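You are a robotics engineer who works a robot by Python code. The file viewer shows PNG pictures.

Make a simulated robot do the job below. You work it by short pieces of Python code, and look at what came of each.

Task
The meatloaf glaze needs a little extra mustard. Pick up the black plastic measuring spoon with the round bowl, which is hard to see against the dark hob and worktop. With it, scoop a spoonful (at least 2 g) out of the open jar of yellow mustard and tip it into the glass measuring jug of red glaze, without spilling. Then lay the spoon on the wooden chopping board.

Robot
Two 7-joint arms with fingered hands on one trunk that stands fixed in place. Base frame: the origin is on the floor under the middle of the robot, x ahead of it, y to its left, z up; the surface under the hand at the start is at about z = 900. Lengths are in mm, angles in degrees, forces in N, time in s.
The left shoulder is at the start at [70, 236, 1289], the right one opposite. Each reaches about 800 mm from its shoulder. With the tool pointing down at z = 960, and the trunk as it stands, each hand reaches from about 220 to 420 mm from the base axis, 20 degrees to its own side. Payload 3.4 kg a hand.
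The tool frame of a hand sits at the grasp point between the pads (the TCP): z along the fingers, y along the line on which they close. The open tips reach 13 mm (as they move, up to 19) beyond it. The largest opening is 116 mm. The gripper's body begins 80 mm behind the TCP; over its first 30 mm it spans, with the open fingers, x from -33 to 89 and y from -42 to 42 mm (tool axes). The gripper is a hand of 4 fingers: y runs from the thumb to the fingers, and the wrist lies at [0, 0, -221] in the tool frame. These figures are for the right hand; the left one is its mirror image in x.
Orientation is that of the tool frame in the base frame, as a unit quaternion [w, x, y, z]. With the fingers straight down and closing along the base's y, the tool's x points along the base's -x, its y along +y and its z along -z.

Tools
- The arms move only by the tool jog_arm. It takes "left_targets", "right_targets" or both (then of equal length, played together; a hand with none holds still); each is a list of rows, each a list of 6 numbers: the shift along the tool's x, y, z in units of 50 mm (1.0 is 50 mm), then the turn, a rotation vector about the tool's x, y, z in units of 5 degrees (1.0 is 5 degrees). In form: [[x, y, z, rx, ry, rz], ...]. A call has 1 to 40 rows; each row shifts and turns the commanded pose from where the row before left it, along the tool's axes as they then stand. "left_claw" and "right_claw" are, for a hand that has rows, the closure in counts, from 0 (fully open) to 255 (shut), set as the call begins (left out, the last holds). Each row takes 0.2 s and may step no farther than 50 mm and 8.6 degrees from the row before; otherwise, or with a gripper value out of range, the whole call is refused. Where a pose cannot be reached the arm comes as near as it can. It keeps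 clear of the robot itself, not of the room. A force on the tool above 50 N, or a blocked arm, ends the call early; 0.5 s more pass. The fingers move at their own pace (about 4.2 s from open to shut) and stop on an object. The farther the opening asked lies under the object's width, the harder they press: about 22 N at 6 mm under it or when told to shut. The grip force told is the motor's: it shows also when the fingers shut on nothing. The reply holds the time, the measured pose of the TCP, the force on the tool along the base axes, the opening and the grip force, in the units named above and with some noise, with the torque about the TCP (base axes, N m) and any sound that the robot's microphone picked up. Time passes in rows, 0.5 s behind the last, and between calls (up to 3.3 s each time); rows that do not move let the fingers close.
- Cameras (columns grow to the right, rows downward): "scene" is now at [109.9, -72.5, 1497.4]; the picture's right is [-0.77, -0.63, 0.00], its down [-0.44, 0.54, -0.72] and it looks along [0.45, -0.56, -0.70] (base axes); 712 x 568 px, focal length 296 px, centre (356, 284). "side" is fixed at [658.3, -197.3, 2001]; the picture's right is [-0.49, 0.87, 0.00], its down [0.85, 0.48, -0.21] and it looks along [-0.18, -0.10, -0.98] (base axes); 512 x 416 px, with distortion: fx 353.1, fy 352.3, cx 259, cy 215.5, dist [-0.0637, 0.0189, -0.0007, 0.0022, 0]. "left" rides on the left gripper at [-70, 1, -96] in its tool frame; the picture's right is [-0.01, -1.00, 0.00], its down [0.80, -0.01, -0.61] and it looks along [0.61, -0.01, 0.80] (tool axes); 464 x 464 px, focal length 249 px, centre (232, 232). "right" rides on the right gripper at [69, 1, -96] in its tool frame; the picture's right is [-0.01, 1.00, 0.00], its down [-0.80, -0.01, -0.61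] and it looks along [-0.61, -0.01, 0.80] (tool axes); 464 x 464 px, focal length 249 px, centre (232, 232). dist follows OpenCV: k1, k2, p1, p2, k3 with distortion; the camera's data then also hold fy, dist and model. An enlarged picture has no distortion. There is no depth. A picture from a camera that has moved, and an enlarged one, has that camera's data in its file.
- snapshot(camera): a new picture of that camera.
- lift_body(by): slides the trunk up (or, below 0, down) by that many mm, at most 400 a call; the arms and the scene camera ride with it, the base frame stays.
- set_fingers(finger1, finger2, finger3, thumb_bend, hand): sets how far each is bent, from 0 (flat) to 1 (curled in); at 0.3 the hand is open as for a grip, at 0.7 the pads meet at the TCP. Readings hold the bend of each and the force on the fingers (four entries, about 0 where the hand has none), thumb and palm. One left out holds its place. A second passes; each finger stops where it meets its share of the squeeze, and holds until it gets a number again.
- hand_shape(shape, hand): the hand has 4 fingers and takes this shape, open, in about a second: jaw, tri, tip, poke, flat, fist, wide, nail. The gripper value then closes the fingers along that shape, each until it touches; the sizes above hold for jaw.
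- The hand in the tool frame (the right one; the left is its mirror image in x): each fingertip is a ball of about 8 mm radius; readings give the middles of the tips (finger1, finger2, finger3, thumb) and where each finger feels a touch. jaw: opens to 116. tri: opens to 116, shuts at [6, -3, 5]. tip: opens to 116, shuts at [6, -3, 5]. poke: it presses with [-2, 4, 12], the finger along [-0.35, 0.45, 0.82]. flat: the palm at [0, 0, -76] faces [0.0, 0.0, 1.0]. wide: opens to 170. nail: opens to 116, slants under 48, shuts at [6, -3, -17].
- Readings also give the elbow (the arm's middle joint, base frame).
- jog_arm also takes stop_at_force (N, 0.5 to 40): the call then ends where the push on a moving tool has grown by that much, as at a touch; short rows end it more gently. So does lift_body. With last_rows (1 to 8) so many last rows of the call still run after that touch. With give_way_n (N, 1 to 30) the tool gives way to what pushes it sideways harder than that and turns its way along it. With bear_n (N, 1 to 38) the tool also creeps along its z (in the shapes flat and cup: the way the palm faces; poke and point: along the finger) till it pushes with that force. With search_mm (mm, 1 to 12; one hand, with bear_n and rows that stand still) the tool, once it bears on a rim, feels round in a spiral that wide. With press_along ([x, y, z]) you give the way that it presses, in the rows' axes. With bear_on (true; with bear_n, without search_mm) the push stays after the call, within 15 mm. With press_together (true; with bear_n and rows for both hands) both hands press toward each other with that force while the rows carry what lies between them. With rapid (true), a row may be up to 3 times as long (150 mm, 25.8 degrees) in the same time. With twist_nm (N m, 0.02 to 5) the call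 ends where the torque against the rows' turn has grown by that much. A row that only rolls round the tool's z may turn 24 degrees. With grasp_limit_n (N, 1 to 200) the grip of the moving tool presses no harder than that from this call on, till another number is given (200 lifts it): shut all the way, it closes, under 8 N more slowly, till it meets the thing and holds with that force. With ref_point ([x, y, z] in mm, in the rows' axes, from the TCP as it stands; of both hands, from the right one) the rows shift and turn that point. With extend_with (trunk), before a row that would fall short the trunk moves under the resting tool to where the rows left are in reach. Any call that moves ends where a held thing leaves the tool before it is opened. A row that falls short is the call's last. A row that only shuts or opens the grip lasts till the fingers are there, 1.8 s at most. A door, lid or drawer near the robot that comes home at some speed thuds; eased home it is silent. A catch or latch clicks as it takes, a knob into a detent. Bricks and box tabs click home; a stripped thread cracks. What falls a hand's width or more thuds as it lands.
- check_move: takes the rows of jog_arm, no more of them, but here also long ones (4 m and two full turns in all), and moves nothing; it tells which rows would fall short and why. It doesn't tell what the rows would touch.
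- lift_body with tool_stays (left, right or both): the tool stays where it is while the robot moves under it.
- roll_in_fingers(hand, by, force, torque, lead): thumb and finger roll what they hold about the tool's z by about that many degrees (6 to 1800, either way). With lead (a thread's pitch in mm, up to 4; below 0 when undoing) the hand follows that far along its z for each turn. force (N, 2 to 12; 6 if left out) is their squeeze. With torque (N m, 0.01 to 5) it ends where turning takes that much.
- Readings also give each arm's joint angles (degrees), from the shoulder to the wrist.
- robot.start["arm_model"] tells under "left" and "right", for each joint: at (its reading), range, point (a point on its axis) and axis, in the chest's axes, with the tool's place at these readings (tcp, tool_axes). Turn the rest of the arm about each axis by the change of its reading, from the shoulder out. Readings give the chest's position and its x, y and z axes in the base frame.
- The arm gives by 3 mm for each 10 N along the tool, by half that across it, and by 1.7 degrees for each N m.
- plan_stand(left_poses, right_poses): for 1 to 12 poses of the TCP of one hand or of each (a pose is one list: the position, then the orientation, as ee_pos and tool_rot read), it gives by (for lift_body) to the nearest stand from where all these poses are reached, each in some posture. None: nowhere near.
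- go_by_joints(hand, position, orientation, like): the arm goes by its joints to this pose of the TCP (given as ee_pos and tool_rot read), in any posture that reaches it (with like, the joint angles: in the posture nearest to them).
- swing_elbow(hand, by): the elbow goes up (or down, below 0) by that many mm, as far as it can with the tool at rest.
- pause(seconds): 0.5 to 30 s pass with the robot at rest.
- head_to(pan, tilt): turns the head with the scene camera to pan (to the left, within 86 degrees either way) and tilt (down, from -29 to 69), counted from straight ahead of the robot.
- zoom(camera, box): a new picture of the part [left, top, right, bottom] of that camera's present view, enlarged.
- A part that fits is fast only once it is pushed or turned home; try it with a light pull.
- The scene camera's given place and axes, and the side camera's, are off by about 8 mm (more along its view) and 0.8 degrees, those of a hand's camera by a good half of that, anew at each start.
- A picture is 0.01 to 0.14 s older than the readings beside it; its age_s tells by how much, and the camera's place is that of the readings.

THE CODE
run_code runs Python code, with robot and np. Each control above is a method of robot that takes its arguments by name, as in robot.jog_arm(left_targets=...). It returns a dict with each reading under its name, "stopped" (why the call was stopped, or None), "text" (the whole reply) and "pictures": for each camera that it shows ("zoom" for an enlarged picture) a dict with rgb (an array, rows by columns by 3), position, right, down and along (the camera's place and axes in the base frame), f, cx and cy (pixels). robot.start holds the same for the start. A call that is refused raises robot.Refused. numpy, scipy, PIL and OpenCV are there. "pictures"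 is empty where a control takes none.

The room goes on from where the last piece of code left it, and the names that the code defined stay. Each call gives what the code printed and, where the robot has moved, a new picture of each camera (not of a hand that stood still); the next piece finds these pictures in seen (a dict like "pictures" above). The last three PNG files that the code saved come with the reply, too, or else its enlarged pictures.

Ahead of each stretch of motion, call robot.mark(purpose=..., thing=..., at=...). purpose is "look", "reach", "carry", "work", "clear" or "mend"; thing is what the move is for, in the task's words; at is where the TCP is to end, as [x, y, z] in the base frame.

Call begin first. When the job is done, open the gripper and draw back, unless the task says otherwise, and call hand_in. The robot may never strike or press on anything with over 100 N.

Request:
begin()

```text
The code runs in /workdir/runs/start0.
time_s: 0.0
left_ee_pos: [465.5, -91.8, 1165.5]
left_tool_rot: [-0.002, 0.0, 1.0, 0.001]
left_force: [-0.8, 1.4, 0.4]
left_torque: [0.01, -0.01, 0.02]
left_grip_width: 115.9
left_grasp_force: 0.1
left_shape: jaw
left_bend: [0.3, 0.3, 0.3, 0.3]
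left_finger forces: [0.0, 0.0, 0.0, 0.1, 0.0, 0.0]
left_fingertips: [[-18.8, 65.7, 4.2], [19.1, 66.2, 4.7], [19.0, -65.8, 5.8], [-19.6, -66.7, 5.2]]
left_joint angles: [96.9, -5.4, -79.9, 64.3, -87.9, 101.4, -19.5]
left_elbow: [337.2, 182.8, 1327.8]
right_ee_pos: [303.7, -461.6, 1268.9]
right_tool_rot: [0.0, 0.0, 1.0, 0.0]
right_force: [-0.4, 0.3, 0.5]
right_torque: [0.01, 0.02, -0.04]
right_grip_width: 116.1
right_grasp_force: 0.0
right_shape: jaw
right_bend: [0.3, 0.3, 0.3, 0.3]
right_finger forces: [0.0, 0.0, 0.0, 0.1, 0.1, 0.1]
right_fingertips: [[18.7, 66.1, 4.9], [-18.4, 65.7, 5.5], [-19.4, -65.9, 4.8], [19.1, -65.2, 4.8]]
right_joint angles: [39.1, 120.1, -18.0, 109.8, -59.2, 103.7, 98.6]
right_elbow: [11.1, -477.5, 1407.5]
trunk travel left (down, up): [-796.0, 144.0]
chest position: [2.1, -1.9, 1288.7]
chest axes: [[1.0, 0.0002, -0.0021], [-0.0002, 1.0, 0.002], [0.0021, -0.002, 1.0]]
head pan, tilt: [-50.8, 43.9]
at 0 s; pictures: scene, right, left, side
```

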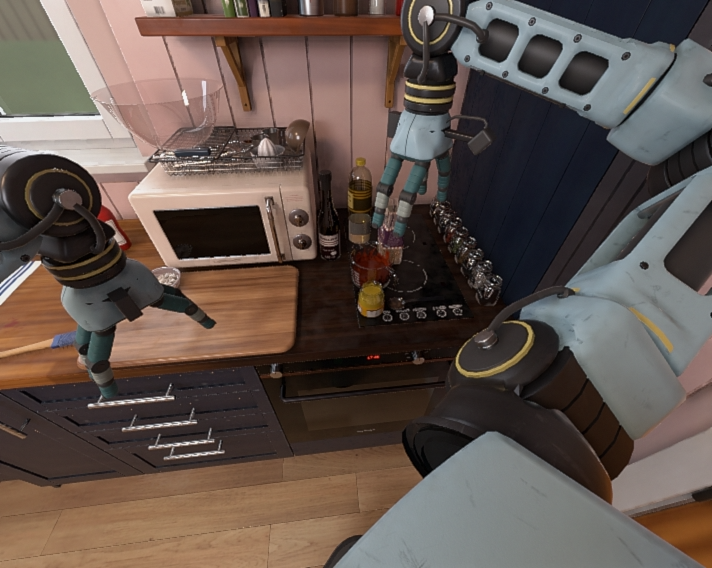

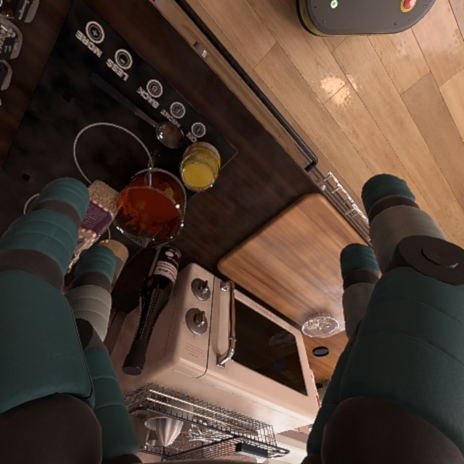

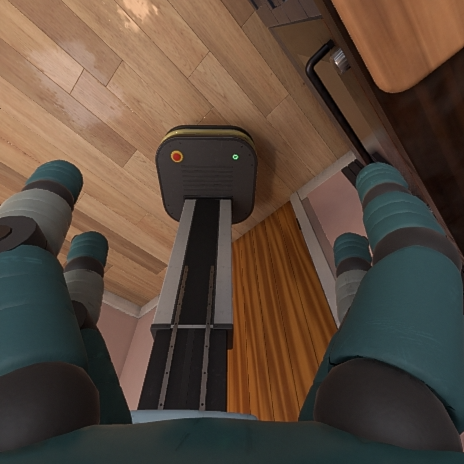

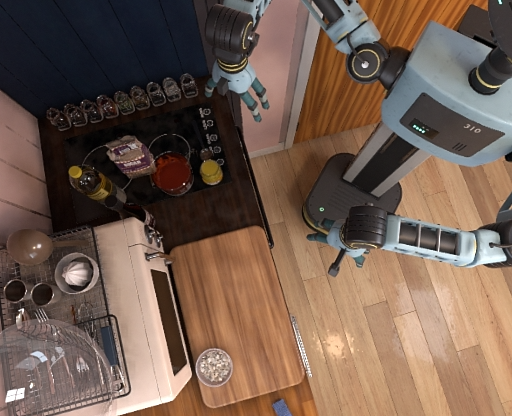

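```python
from PIL import Image
import json
def show(p,name,gamma=1.0,scale=1):
    a=(255*(p['rgb']/255.)**gamma).astype(np.uint8)
    im=Image.fromarray(a)
    if scale!=1: im=im.resize((int(im.width*scale),int(im.height*scale)),Image.BICUBIC)
    im.save(name)
def info(p):
    return {k:(np.round(v,4).tolist() if not isinstance(v,str) else v) for k,v in p.items() if k!='rgb'}
print(robot.start.keys())
for k,p in robot.start['pictures'].items(): print(k,p['rgb'].shape,info(p))
print(robot.start['arm_model'])
zr=robot.zoom(camera='right',box=[80,60,240,220])['pictures']['zoom'];show(zr,'zr.png',0.55)
zs=robot.zoom(camera='scene',box=[335,225,465,335])['pictures']['zoom'];show(zs,'zs.png',0.55)
zd=robot.zoom(camera='side',box=[140,95,250,205])['pictures']['zoom'];show(zd,'zd.png',0.55)
for p in (zr,zs,zd): print(p['rgb'].shape,info(p))
```

```text
dict_keys(['stopped', 'text', 'time_s', 'left_ee_pos', 'left_tool_rot', 'left_force', 'left_torque', 'left_grip_width', 'left_grasp_force', 'left_shape', 'left_bend', 'left_finger forces', 'left_fingertips', 'left_joint angles', 'left_elbow', 'right_ee_pos', 'right_tool_rot', 'right_force', 'right_torque', 'right_grip_width', 'right_grasp_force', 'right_shape', 'right_bend', 'right_finger forces', 'right_fingertips', 'right_joint angles', 'right_elbow', 'trunk travel left (down, up)', 'chest position', 'chest axes', 'head pan, tilt', 'pictures', 'arm_model'])
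scene (568, 712, 3) {'position': [109.9, -72.5, 1497.4], 'right': [-0.7749, -0.6321, 0.0004], 'down': [-0.4396, 0.5385, -0.7189], 'along': [0.4542, -0.5572, -0.6951], 'f': 296.2, 'cx': 356.0, 'cy': 284.0, 'age_s': 0.027}
right (464, 464, 3) {'position': [235.0, -459.8, 1365.6], 'right': [0.008, 1.0, -0.0005], 'down': [0.7959, -0.0061, 0.6053], 'along': [0.6053, -0.0052, -0.796], 'f': 249.2, 'cx': 232.0, 'cy': 232.0, 'age_s': 0.051}
left (464, 464, 3) {'position': [535.2, -88.5, 1262.8], 'right': [0.0085, -1.0, -0.0009], 'down': [-0.7932, -0.0074, 0.6089], 'along': [-0.6089, -0.0045, -0.7933], 'f': 249.2, 'cx': 232.0, 'cy': 232.0, 'age_s': 0.041}
side (416, 512, 3) {'position': [658.3, -197.3, 2001.0], 'right': [-0.4931, 0.87, 0.0], 'down': [0.8503, 0.482, -0.2111], 'along': [-0.1837, -0.1041, -0.9775], 'f': 353.1, 'cx': 259.0, 'cy': 215.5, 'fy': 352.3, 'dist': [-0.0637, 0.0189, -0.0007, 0.0022, 0.0], 'model': 'radial', 'age_s': 0.056}
{'left': {'at': [96.88, -5.38, -79.89, 64.25, -87.91, 101.41, -19.55], 'range': [[-66.0, 170.0], [-23.0, 147.0], [-147.0, 147.0], [2.0, 144.0], [-164.0, 164.0], [-115.0, 115.0], [-172.0, 172.0]], 'point': [[67.3, 171.7, -0.1], [67.3, 238.6, -0.2], [148.4, 231.0, 9.7], [334.4, 185.0, 37.7], [393.1, 105.1, 58.3], [460.7, -85.4, 99.9], [460.9, -85.6, 44.9]], 'axis': [[0.0, -1.0, 0.002], [-0.1218, 0.002, 0.9926], [-0.9882, 0.0934, -0.1214], [0.1036, -0.1767, -0.9788], [-0.3276, 0.9231, -0.2013], [0.9423, 0.3348, 0.002], [-0.0031, 0.0028, 1.0]], 'slides': [False, False, False, False, False, False, False], 'tcp': [461.4, -86.0, -121.5], 'tool_axes': [[-1.0, -0.0002, -0.0031], [-0.0002, 1.0, -0.0028], [0.0031, -0.0028, -1.0]]}, 'right': {'at': [39.14, 120.15, -18.05, 109.77, -59.18, 103.68, 98.57], 'range': [[-66.0, 170.0], [-23.0, 147.0], [-147.0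, 147.0], [2.0, 144.0], [-164.0, 164.0], [-115.0, 115.0], [-172.0, 172.0]], 'point': [[67.3, -166.7, 0.6], [67.3, -233.6, 0.7], [41.2, -304.4, 32.7], [6.4, -474.3, 118.8], [99.8, -484.9, 156.4], [297.9, -454.6, 205.8], [298.1, -454.8, 150.8]], 'axis': [[0.0, -1.0, 0.002], [-0.7742, -0.0012, -0.6329], [-0.3178, -0.864, 0.3905], [-0.2804, 0.4791, 0.8317], [0.9598, 0.1466, 0.2392], [-0.15, 0.9887, -0.004], [0.0033, -0.0036, -1.0]], 'slides': [False, False, False, False, False, False, False], 'tcp': [298.6, -455.4, -15.6], 'tool_axes': [[-1.0, -0.001, -0.0033], [-0.001, 1.0, -0.0036], [0.0033, -0.0036, -1.0]]}}
(464, 464, 3) {'position': [235.0, -459.8, 1365.6], 'right': [0.008, 1.0, -0.0005], 'down': [0.7959, -0.0061, 0.6053], 'along': [0.6053, -0.0052, -0.796], 'f': 722.6, 'cx': 440.8, 'cy': 498.8, 'age_s': 0.051}
(568, 712, 3) {'position': [109.9, -72.5, 1497.4], 'right': [-0.7749, -0.6321, 0.0004], 'down': [-0.4396, 0.5385, -0.7189], 'along': [0.4542, -0.5572, -0.6951], 'f': 1529.6, 'cx': 128.8, 'cy': 304.7, 'age_s': 0.027}
(416, 512, 3) {'position': [658.3, -197.3, 2001.0], 'right': [-0.4931, 0.87, 0.0], 'down': [0.8503, 0.482, -0.2111], 'along': [-0.1837, -0.1041, -0.9775], 'f': 1310.6, 'cx': 497.3, 'cy': 454.9, 'age_s': 0.056}
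at 0 s; pictures: zr.png, zs.png, zd.png
```

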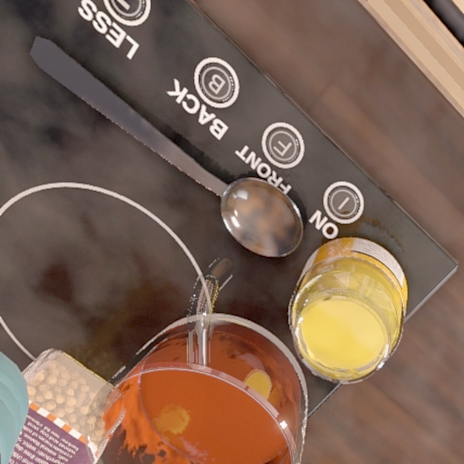

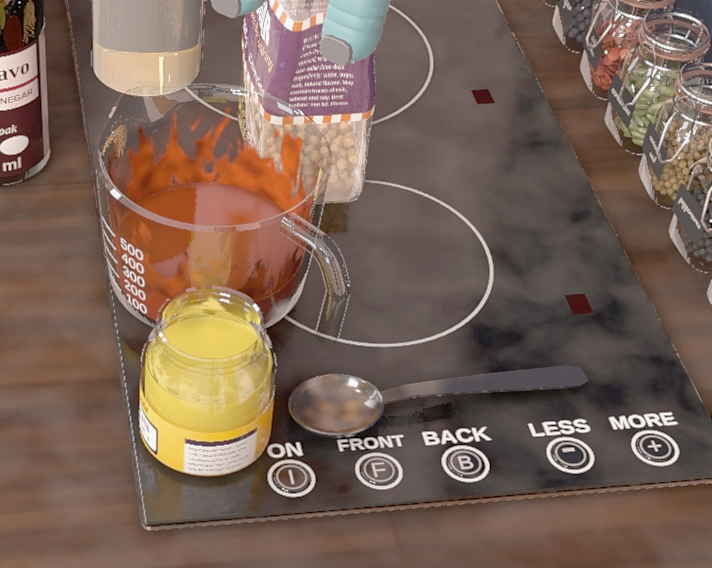

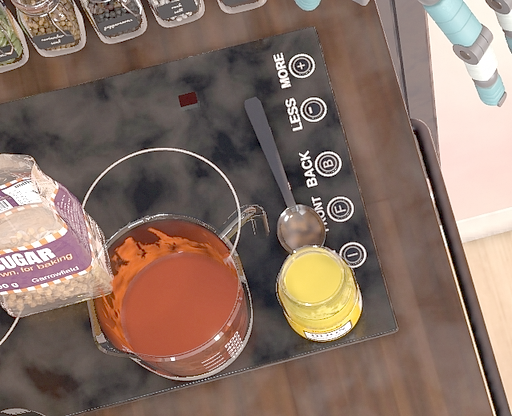

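```python
S0=robot.start['pictures']
def ray(p,u,v):
    x=(u-p['cx'])/p['f']; y=(v-p['cy'])/p.get('fy',p['f'])
    if 'dist' in p:
        import cv2
        K=np.array([[p['f'],0,p['cx']],[0,p['fy'],p['cy']],[0,0,1]])
        x,y=cv2.undistortPoints(np.array([[[u,v]]],float),K,np.array(p['dist']))[0,0]
    d=np.array(p['along'])+x*np.array(p['right'])+y*np.array(p['down'])
    return np.array(p['position'],float),d/np.linalg.norm(d)
def onz(p,u,v,z):
    o,d=ray(p,u,v); return o+d*(z-o[2])/d[2]
def tri(*obs):
    A=np.zeros((3,3));b=np.zeros(3);rs=[]
    for p,u,v in obs:
        o,d=ray(p,u,v);M=np.eye(3)-np.outer(d,d);A+=M;b+=M@o;rs.append((M,o))
    X=np.linalg.solve(A,b)
    return np.round(X,1),[round(float(np.linalg.norm(M@(X-o))),1) for M,o in rs]
def proj(p,X):
    X=np.array(X,float)-np.array(p['position'])
    z=X@np.array(p['along'])
    return np.stack([p['cx']+p['f']*(X@np.array(p['right']))/z,p['cy']+p.get('fy',p['f'])*(X@np.array(p['down']))/z],-1)
pts={'ON':((343,202),(291,478),(352,255)),'F':((283,144),(379,470),(340,209)),'B':((216.5,82),(465.5,463),(328,163)),'corner':((458,264),(146,526),(398,330)),'tip':((35,46),(586,376),(251,99)),'neck':((224,190),(384,397),(291,206)),'bowl':((262,217),(336,404),(301,229))}
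for k,(a,b,c) in pts.items():
    print(k,tri((zr,*a),(zs,*b),(zd,*c)),tri((zr,*a),(zs,*b)),tri((zd,*c),(zs,*b)))
zr2=robot.zoom(camera='right',box=[148,115,228,195])['pictures']['zoom'];show(zr2,'zr.png',0.6,2)
zs2=robot.zoom(camera='scene',box=[345,265,415,321])['pictures']['zoom'];show(zs2,'zs.png',0.6,1.5)
zd2=robot.zoom(camera='side',box=[170,140,230,190])['pictures']['zoom'];show(zd2,'zd.png',0.6,2)
```

```text
ON (array([ 359.3, -518.1,  891.7]), [4.5, 5.9, 4.4]) (array([ 366.8, -524.4,  874.5]), [1.5, 1.5]) (array([ 358.3, -514. ,  895.2]), [4.4, 4.4])
F (array([ 326.6, -550.7,  891.7]), [4.7, 6.0, 4.1]) (array([ 332.9, -558.2,  874.9]), [2.5, 2.5]) (array([ 326.3, -545.9,  895.8]), [4.2, 4.2])
B (array([ 294.1, -583.4,  892. ]), [5.3, 6.6, 4.3]) (array([ 299.9, -593. ,  873.4]), [3.3, 3.3]) (array([ 294.1, -577.8,  896.3]), [4.5, 4.5])
corner (array([ 398.7, -446.6,  891.1]), [3.9, 4.8, 3.9]) (array([ 405.7, -449.6,  877.8]), [0.3, 0.3]) (array([ 397.3, -443.7,  893.7]), [3.7, 3.7])
tip (array([ 275.1, -678. ,  894. ]), [7.0, 6.8, 4.2]) (array([ 281.4, -696.8,  868.1]), [3.4, 3.4]) (array([ 274.9, -672.2,  896.2]), [4.1, 4.1])
neck (array([ 348.9, -587.4,  902. ]), [5.4, 5.9, 4.1]) (array([ 357.2, -598.4,  881.4]), [1.6, 1.6]) (array([ 348. , -582.7,  904.6]), [4.0, 4.0])
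bowl (array([ 364.4, -566.5,  904.1]), [5.3, 6.9, 4.8]) (array([ 374. , -576.6,  882.4]), [1.8, 1.8]) (array([ 363.4, -561.8,  907. ]), [5.1, 5.1])
at 0 s; pictures: zr.png, zs.png, zd.png
```

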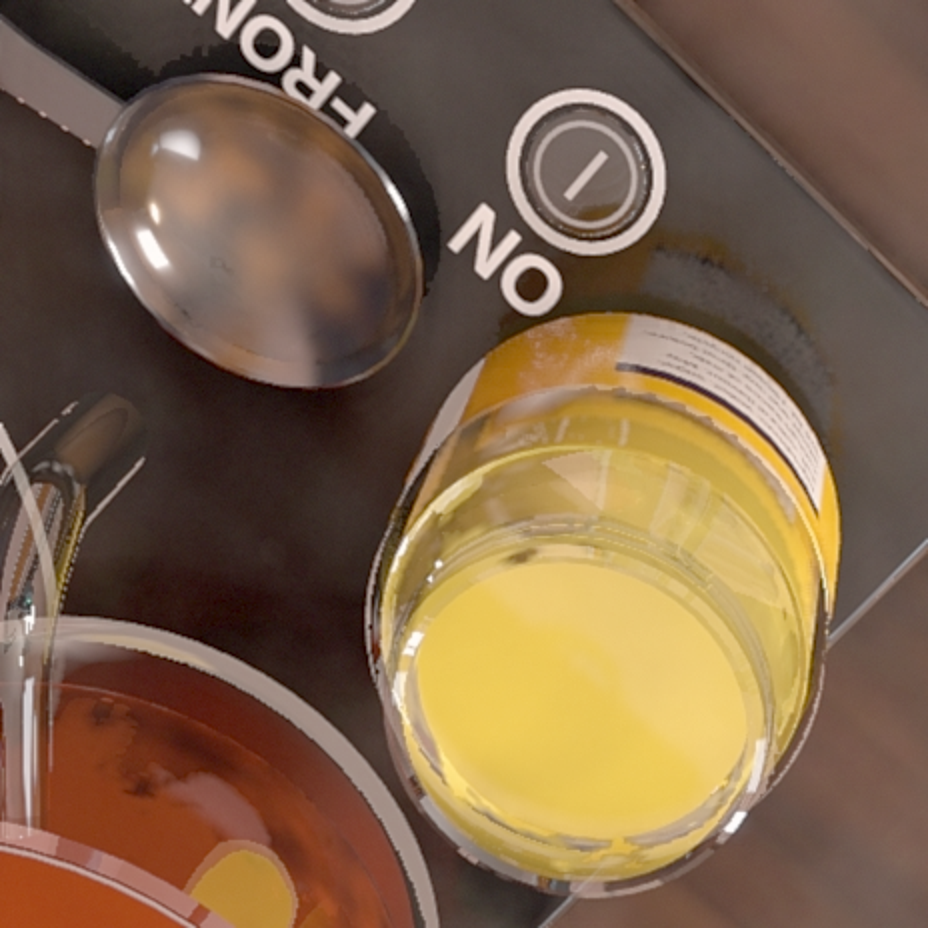

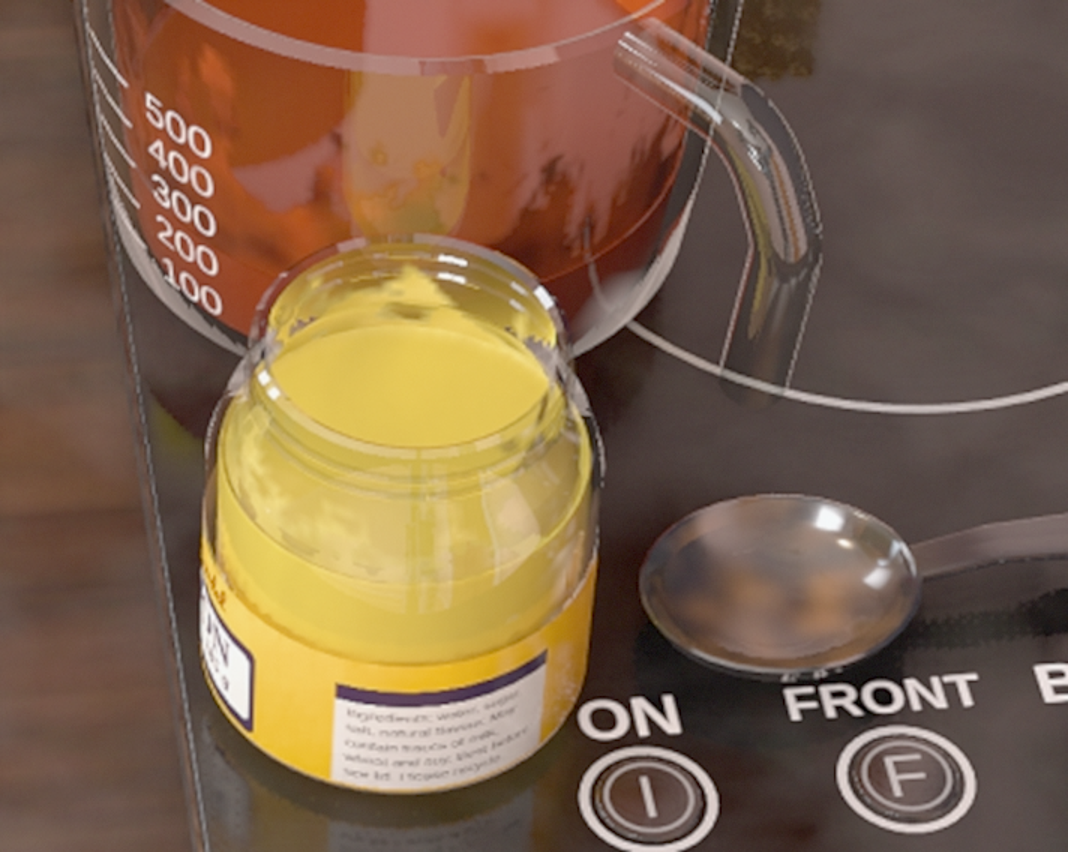

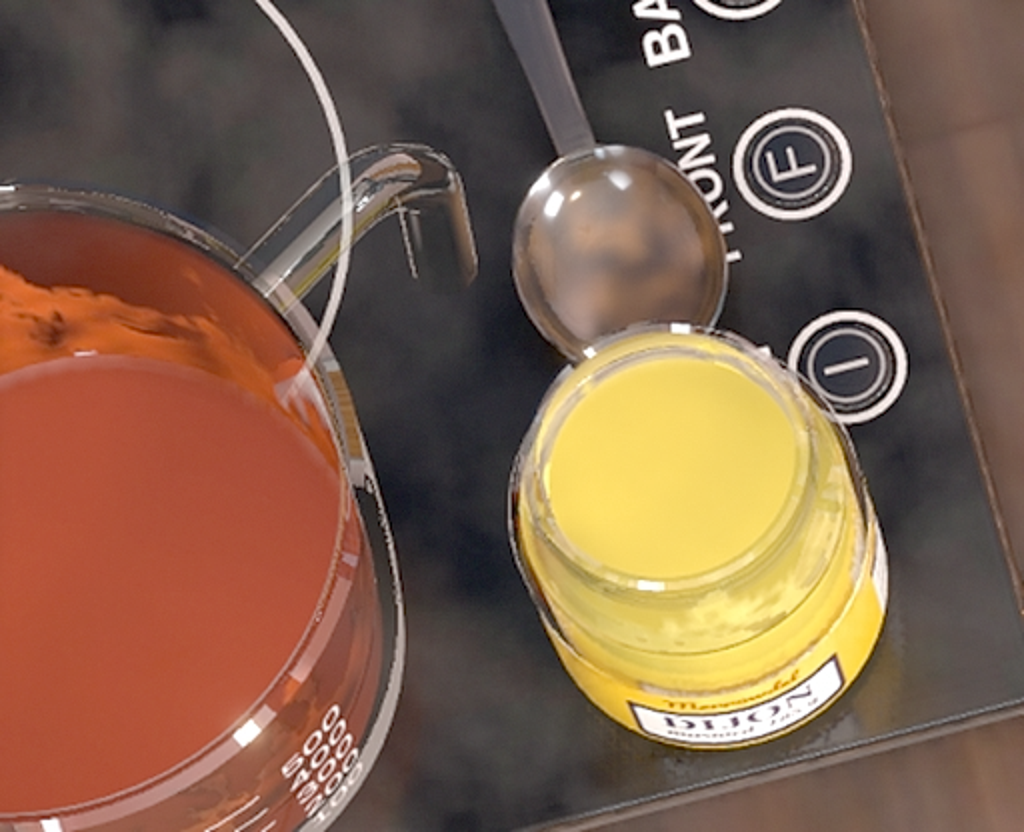

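```python
zs3=robot.zoom(camera='scene',box=[385,270,450,322])['pictures']['zoom'];show(zs3,'a.png',0.5,1.5)
zs4=robot.zoom(camera='scene',box=[355,165,465,253])['pictures']['zoom'];show(zs4,'b.png',0.7,1.5)
zd4=robot.zoom(camera='side',box=[195,60,285,133])['pictures']['zoom'];show(zd4,'c.png',0.7,2)
from scipy.spatial.transform import Rotation as Rot
def q2R(q): return Rot.from_quat([q[1],q[2],q[3],q[0]]).as_matrix()
def R2q(R):
    q=Rot.from_matrix(R).as_quat(); return [float(q[3]),float(q[0]),float(q[1]),float(q[2])]
st=robot.start
T=np.array(st['right_ee_pos'])+np.array(st['right_fingertips'])@q2R(st['right_tool_rot']).T
print(proj(zs4,T)*1.5,proj(zd4,T)*2)
```

```text
[[476.32630061 586.91629286]
 [271.73878937 504.34285704]
 [695.63456673 195.1534273 ]
 [890.77895292 260.88225764]] [[784.03826476 506.75648298]
 [693.71130139 650.44367908]
 [143.23362996 367.13316271]
 [241.29760259 224.95415109]]
at 0 s; pictures: a.png, b.png, c.png
```

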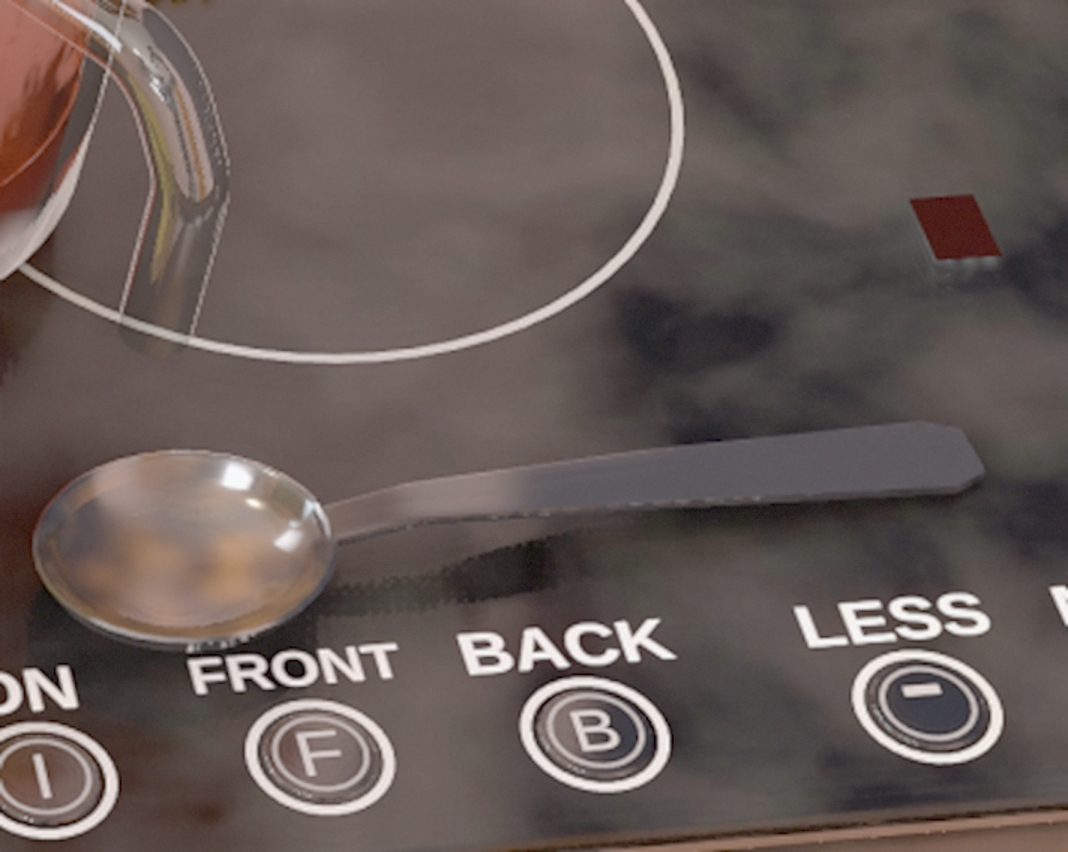

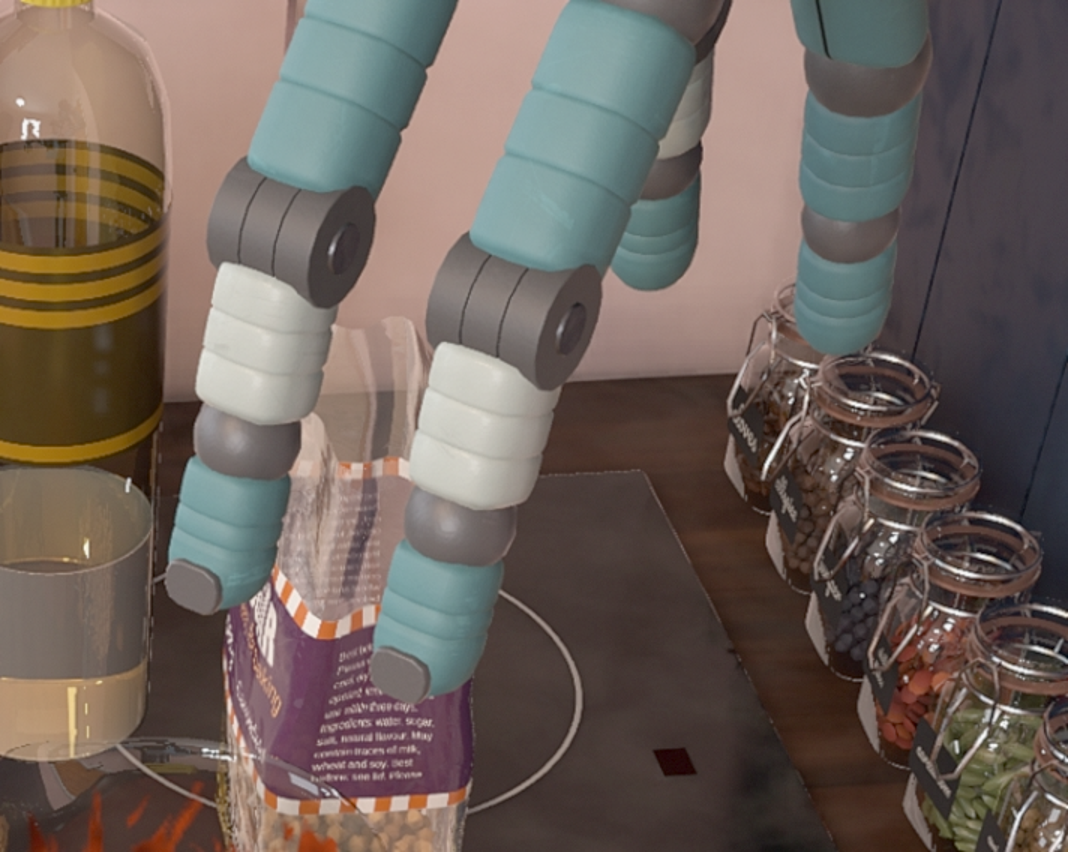

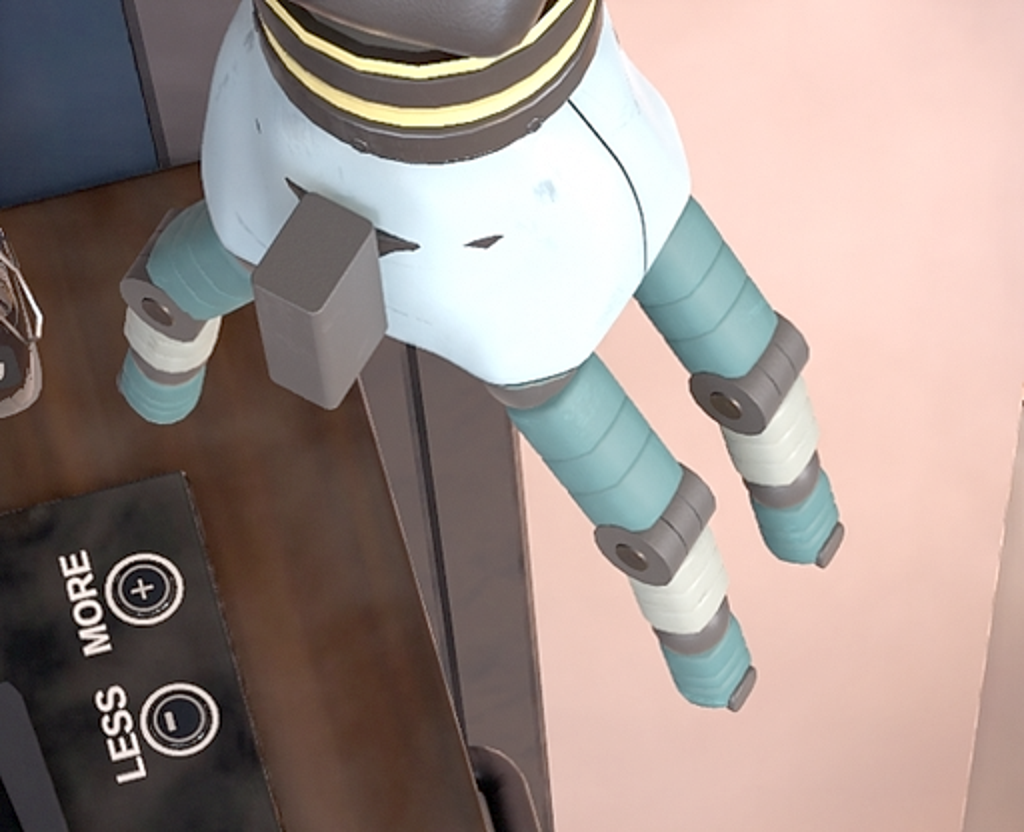

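```python
from scipy.optimize import least_squares
import cv2
CE={c:np.zeros(6) for c in ('scene','side','right')}
def cor(p,c,e=None):
    e=CE[c] if e is None else e
    A=np.array([p['right'],p['down'],p['along']],float).T
    U,_,Vt=np.linalg.svd(A);A=U@Vt
    B=A@Rot.from_rotvec(np.radians(e[3:])).as_matrix()
    q=dict(p);q['position']=np.array(p['position'])+A@e[:3];q['right'],q['down'],q['along']=B.T
    return q
OBS=[];KNOWN={};PLANE=set(['ON','F','B','corner','LESS','MORE','c2'])
def add(c,p,s,**kw):
    for k,(u,v) in kw.items(): OBS.append((c,p,u/s,v/s,k))
for k,(a,b,c) in pts.items():
    if k=='bowl':continue
    add('right',zr,1,**{k:a});add('scene',zs,1,**{k:b});add('side',zd,1,**{k:c})
add('scene',zs,1,LESS=(569.5,454),MORE=(654.5,446));add('side',zd,1,LESS=(313.5,110),MORE=(302,66))
add('right',S0['right'],1,LESS=(123.5,59.5),MORE=(94.5,32))
add('right',zr2,2,ON=(586,172));add('scene',zs2,1.5,ON=(649,799),F=(906,778));add('side',zd2,2,ON=(848,366),F=(792,164))
add('scene',zs3,1.5,F=(320,757),B=(595,734),LESS=(927,707));add('side',zd4,2,MORE=(144,589),LESS=(179,719))
for i in range(4):KNOWN['t%d'%i]=T[i]
add('scene',zs4,1.5,t0=(423,655),t1=(220,565),t2=(652,248),t3=(840,312))
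add('side',zd4,2,t0=(799,528),t1=(712,672),t2=(159,387))
PRI={'scene':[6,6,10,.6,.6,.6],'side':[6,6,10,.6,.6,.6],'right':[3.5,3.5,5,.4,.4,.4]}
HOB=[None]
def BA():
    global PT,hz
    names=sorted(set(o[4] for o in OBS)-set(KNOWN))
    X0=[]
    for n in names:
        ob=[(cor(o[1],o[0]),o[2],o[3]) for o in OBS if o[4]==n]
        X0.append(tri(*ob)[0])
    cams=list(CE)
    x0=np.concatenate([CE[c] for c in cams]+X0+[[895]])
    def f(x):
        E={c:x[6*i:6*i+6] for i,c in enumerate(cams)}
        P=dict(zip(names,x[18:-1].reshape(-1,3)));P.update(KNOWN)
        r=[];cache={}
        for c,p,u,v,n in OBS:
            if id(p) not in cache: cache[id(p)]=cor(p,c,E[c])
            q=cache[id(p)]
            dist=np.linalg.norm(P[n]-q['position'])
            r+=list((proj(q,P[n])-[u,v])*dist/q['f']/(1.0 if n in KNOWN else 0.5))
        for n in names:
            if n in PLANE:r.append((P[n][2]-x[-1])/0.3)
        if HOB[0] is not None:r.append((x[-1]-HOB[0])/0.5)
        for c in cams:r+=list(E[c]/PRI[c])
        return np.array(r)
    s=least_squares(f,x0)
    for i,c in enumerate(cams):CE[c]=s.x[6*i:6*i+6];print(c,CE[c].round(2))
    PT=dict(zip(names,s.x[18:-1].reshape(-1,3)));hz=s.x[-1]
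    C=np.linalg.inv(s.jac.T@s.jac)
    print('rms',np.sqrt(np.mean(s.fun**2)),'hob',hz,np.sqrt(C[-1,-1]),np.sqrt(np.diag(C)[18:21]))
    for n in names:print(n,PT[n].round(1))
BA()
```

```text
scene [ 5.97 -7.2   0.17  0.28  0.21  0.15]
side [-3.65 -4.78  0.58 -0.02  0.11 -0.27]
right [-0.16 -3.07  4.41 -0.12  0.08  0.29]
rms 0.6346565410367718 hob 906.2284560008433 3.884804275194073 [1.71392714 2.53000513 3.88983709]
B [ 292.8 -582.   906.3]
F [ 324.6 -550.1  906.3]
LESS [ 254.6 -620.9  906.2]
MORE [ 222.5 -653.1  906.3]
ON [ 356.4 -518.3  906.3]
corner [ 395.1 -448.6  906. ]
neck [ 346.3 -586.2  915.8]
tip [ 274.3 -674.9  907.5]
at 0 s; pictures: none, as the robot has not moved
```

```python
def circ(c,r,n=360):
    t=np.linspace(0,2*np.pi,n,endpoint=False);return np.array(c)+r*np.stack([np.cos(t),np.sin(t),0*t],1)
def fitc(obs,x0):
    def f(x):
        r=[]
        for c,p,s,L in obs:
            q=cor(p,c)
            for u,v in L:
                X=onz(q,u/s,v/s,x[2]);r.append(np.hypot(*(X[:2]-x[:2]))-x[3])
        return r
    s=least_squares(f,x0);return s.x.round(1),np.abs(s.fun).max().round(1)
jar_obs=[('scene',zs2,1.5,[(410,235),(250,340),(567,345),(410,455),(300,262),(520,265),(300,423),(515,425)]),
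('side',zd2,2,[(675,323),(535,460),(815,455),(660,590),(580,358),(770,360),(575,555),(765,550)]),
('right',zr2,2,[(570,545),(392,690),(775,740),(590,880),(450,575),(700,600),(440,810)])]
JR=fitc(jar_obs,[395,-510,990,28]);print(JR)
jug_obs=[('scene',zs,1,[(215,231),(97,160),(328,160),(210,83),(140,214),(290,210)]),('side',zd,1,[(165,214),(241,285),(165,362),(218,337),(215,232),(110,238)]),('right',zr,1,[(190,364),(260,398),(135,375),(292,450)])]
JG=fitc(jug_obs,[455,-590,1010,60]);print(JG)
bowl_obs=[('scene',zs2,1.5,[(640,583),(780,493),(921,583),(780,673),(680,520),(880,520),(680,646),(880,646)]),
('side',zd2,2,[(513,255),(620,145),(728,262),(545,175),(698,182),(545,332)]),('right',zr2,2,[(95,180),(210,73),(425,275),(320,387),(350,135),(160,317)])]
print(fitc(bowl_obs,[362,-566,916,24]))
def overlay(p,c,curves,name,s=2,g=0.6):
    a=(255*(p['rgb']/255.)**g).astype(np.uint8);a=cv2.resize(a,None,fx=s,fy=s,interpolation=cv2.INTER_CUBIC)
    q=cor(p,c);cols=[(0,255,0),(255,0,255),(0,200,255),(255,0,0),(0,0,255),(255,255,255)]
    for i,C in enumerate(curves):
        for u,v in proj(q,np.atleast_2d(C))*s: 
            if abs(u)<1e4 and abs(v)<1e4: cv2.circle(a,(int(round(u)),int(round(v))),1,cols[i%6],-1)
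    Image.fromarray(a).save(name)
j=JR[0];g=JG[0];b=fitc(bowl_obs,[362,-566,916,24])[0]
cur=[circ(j[:3],j[3],60),circ([j[0],j[1],hz+5],34,60),circ([j[0],j[1],j[2]-25],32,60),circ(g[:3],g[3],90),circ(b[:3],b[3],50)]
overlay(zr2,'right',cur,'a.png');overlay(zs2,'scene',cur,'b.png',1.5);overlay(zd2,'side',cur,'c.png')
```

```text
(array([ 408.6, -514.7,  986.3,   25.8]), np.float64(1.3))
(array([ 480.5, -610.9,  995.9,   62.3]), np.float64(2.1))
(array([ 361.7, -565.5,  918. ,   22.7]), np.float64(2.3))
at 0 s; pictures: a.png, b.png, c.png
```

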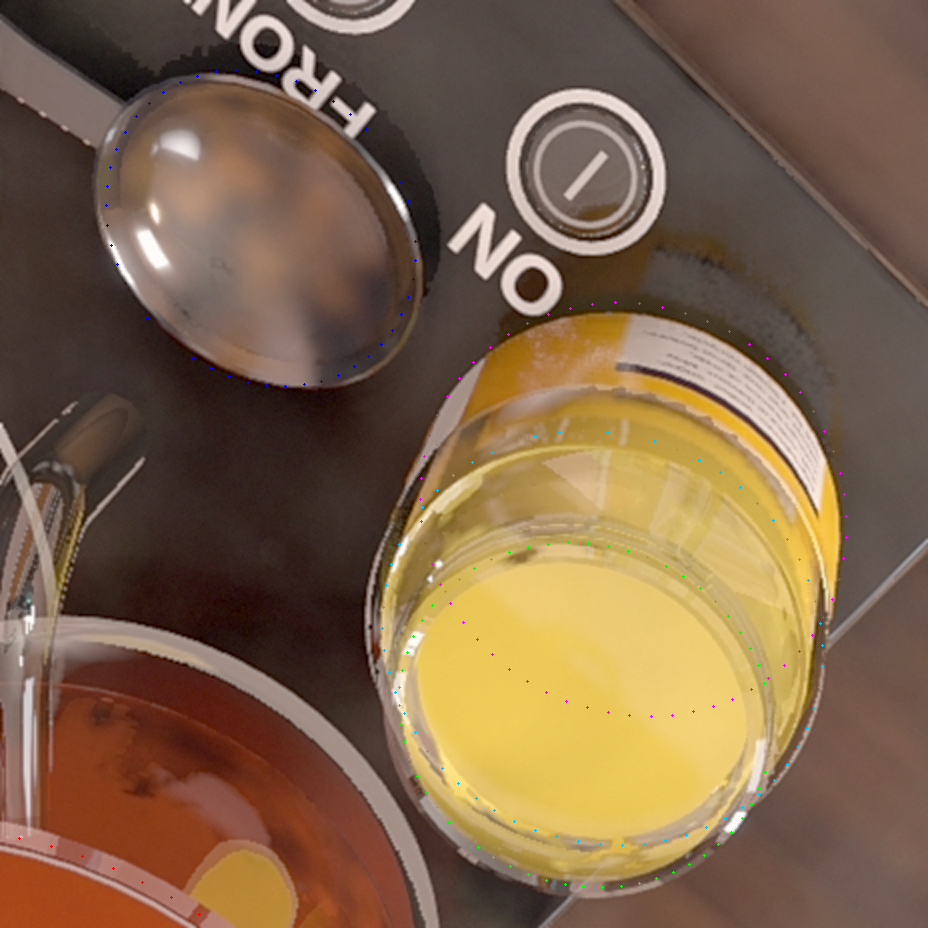

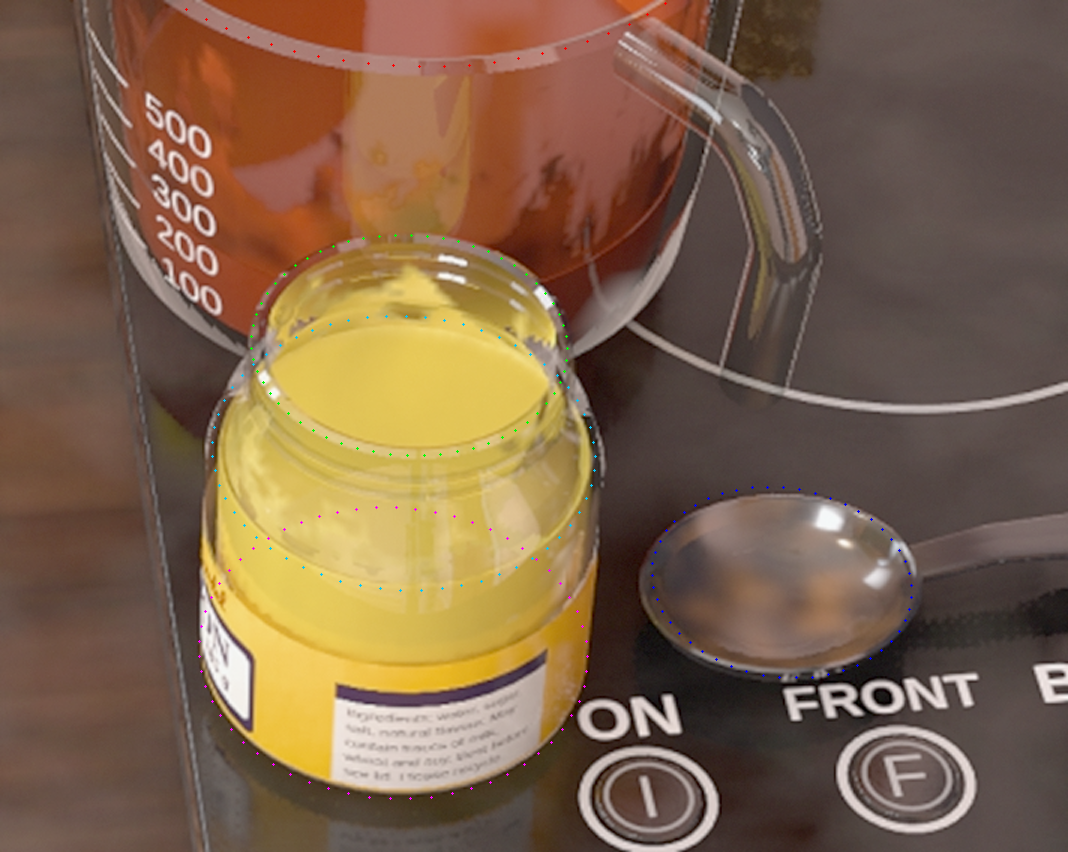

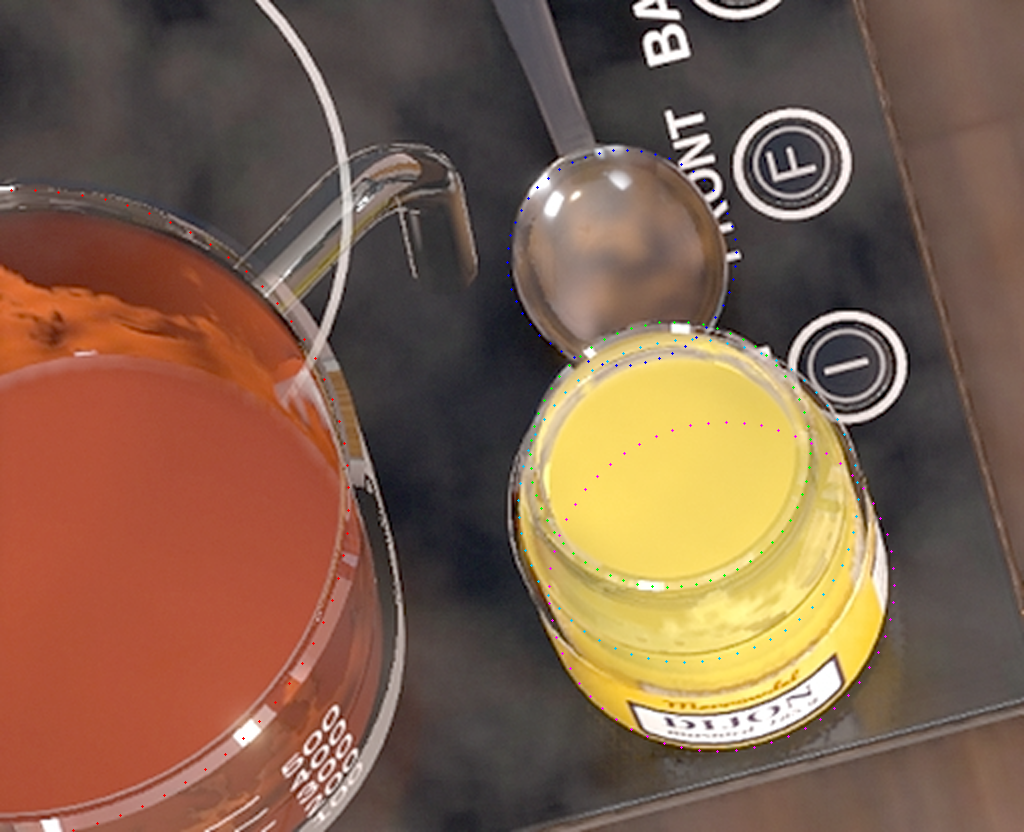

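```python
from scipy.spatial.transform import Slerp
def Rz(a):return Rot.from_euler('z',a,degrees=True).as_matrix()
def Ry(a):return Rot.from_euler('y',a,degrees=True).as_matrix()
def Rx(a):return Rot.from_euler('x',a,degrees=True).as_matrix()
D=np.diag([-1.,1,-1])
def Rt(az,pitch=0,roll=0): return Rz(az)@Ry(pitch)@Rx(roll)@D   # pitch>0: bowl down
def rows_of(start,poses):
    p,R=start;out=[]
    for p2,R2 in poses:
        out.append([float(x) for x in np.r_[R.T@(np.array(p2)-p)/50,np.degrees(Rot.from_matrix(R.T@R2).as_rotvec())/5]]);p,R=np.array(p2,float),R2
    return out
def pose(r):return np.array(r['right_ee_pos'],float),q2R(r['right_tool_rot'])
CMD=pose(st)
for c,u,v in [('side',170,250),('side',262,226),('side',305,382),('side',205,407),('scene',298,266),('scene',295,352),('side',213,367)]:
    print(c,onz(cor(S0[c],c),u,v,920).round())
print(tri((cor(S0['side'],'side'),261,228),(cor(S0['scene'],'scene'),293,350),(cor(S0['right'],'right'),316,193)))
print(tri((cor(S0['side'],'side'),171,252),(cor(S0['scene'],'scene'),297,267),(cor(S0['right'],'right'),217,265)))
bt=np.array([-78,0,5.])
def bp(c,R):return (np.array(c)-R@bt,R)
for az in (51,75,100):
    P=[(np.array([312,-628,990.]),Rt(51,-4)),(np.array([312,-628,920.]),Rt(51,-4)),(np.array([312,-628,1030.]),Rt(51,-4)),bp([408,-515,1020],Rt(az,60)),bp([408,-515,955],Rt(az,60)),bp([408,-515,1020],Rt(az,0)),bp([480,-611,1030],Rt(az,0)),bp([480,-611,1000],Rt(az,60)),bp([480,-611,1000],Rt(az,90)),bp([480,-611,1000],Rt(az,110)),bp([480,-611,1040],Rt(az,0)),(np.array([520,-330,940.]),Rt(az,0))]
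    print(az,robot.check_move(right_targets=rows_of(CMD,P))['text'])
```

```text
side [ 683. -500.  920.]
side [ 476. -291.  920.]
side [814.  43. 920.]
side [1016. -172.  920.]
scene [ 677. -504.  920.]
scene [ 457. -290.  920.]
side [ 910. -208.  920.]
(array([ 478.9, -292.8,  907.7]), [2.7, 6.5, 4.4])
(array([ 685.4, -501.3,  909.6]), [4.7, 4.6, 1.0])
51 right hand would fall short: row 9, 10, 11 (row 9: the arm is stretched; short by 35.0 mm and 26.0 degrees; another posture of the arm reaches the last pose; with extend_with the robot looks for a place from which the rows are in reach)
right fingertips at the last pose, as now bent (base frame): [[456.0, -301.0, 937.0], [479.0, -271.0, 937.0], [582.0, -354.0, 937.0], [558.0, -384.0, 937.0]]
75 right hand would fall short: row 7, 11 (row 7: the arm is stretched; short by 15.0 mm and 0.0 degrees; another posture of the arm reaches the last pose; with extend_with the robot looks for a place from which the rows are in reach)
right fingertips at the last pose, as now bent (base frame): [[450.0, -329.0, 937.0], [460.0, -292.0, 937.0], [587.0, -326.0, 937.0], [578.0, -363.0, 937.0]]
100 right hand would fall short: row 7, 8, 11, 12 (row 7: the arm is stretched; short by 38.0 mm and 0.0 degrees; another posture of the arm reaches the last pose; with extend_with the robot looks for a place from which the rows are in reach)
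right fingertips at the last pose, as now bent (base frame): [[457.0, -358.0, 937.0], [450.0, -320.0, 937.0], [580.0, -297.0, 937.0], [587.0, -335.0, 937.0]]
at 0 s; pictures: scene, side
```

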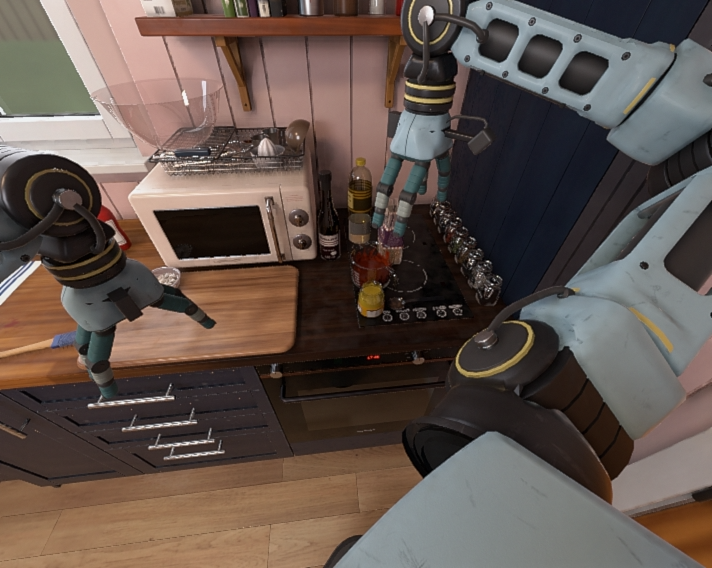

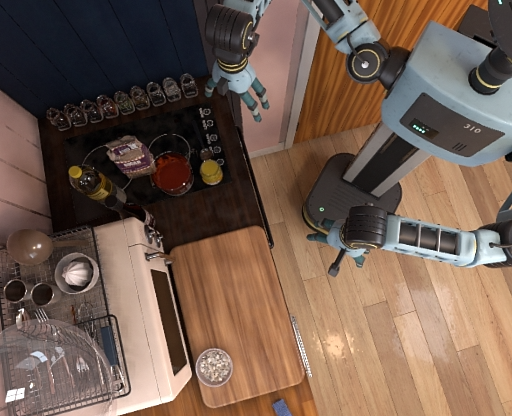

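```python
za=robot.zoom(camera='scene',box=[420,200,570,320])['pictures']['zoom']
zb=robot.zoom(camera='side',box=[140,40,260,137])['pictures']['zoom']
Rg=Rt(51,-4);pg=np.array([312,-628,920.])
box=np.array([[x,y,z] for x in np.linspace(55,89,5) for y in np.linspace(-20,20,5) for z in (-80,-95,-110)])@Rg.T+pg
overlay(za,'scene',[box],'a.png',1.5);overlay(zb,'side',[box],'b.png',2)
AM=robot.start['arm_model']['right'];CH=np.array(st['chest position']);CA=np.array(st['chest axes']).T
def fk(q):
    R=np.eye(3);t=np.zeros(3);P=[]
    for i in range(7):
        a=np.array(AM['axis'][i]);a=a/np.linalg.norm(a);pt=np.array(AM['point'][i])
        P.append(R@pt+t)
        Ri=Rot.from_rotvec(a*np.radians(q[i]-AM['at'][i])).as_matrix()
        t=R@(pt-Ri@pt)+t;R=R@Ri
    return CH+CA@(R@np.array(AM['tcp'])+t),CA@R@np.array(AM['tool_axes']).T,CH+np.array(P)@CA.T
print(fk(st['right_joint angles']))
print(box.min(0),box.max(0))
```

```text
(array([ 300.84932126, -456.97435141, 1271.41083874]), array([[-1.00000608e+00, -1.92801364e-03,  7.15887440e-04],
       [-1.91317223e-03,  1.00000565e+00, -1.73136218e-03],
       [-7.15763879e-04, -1.72985110e-03, -1.00001437e+00]]), array([[  69.4346    , -168.58774   , 1288.82527   ],
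       [  69.4481664 , -235.48794   , 1288.79147006],
       [  43.49083352, -306.39306106, 1320.67484563],
       [   9.05221937, -476.53732897, 1406.43800461],
       [ 102.55457811, -487.0793276 , 1443.79991146],
       [ 300.72143998, -456.58804936, 1492.81394761],
       [ 300.77931663, -456.68524759, 1437.81310542]]))
[ 235.75509348 -715.54711932  993.59679786] [ 289.50267862 -662.38937714 1025.89543947]
at 0 s; pictures: a.png, b.png
```

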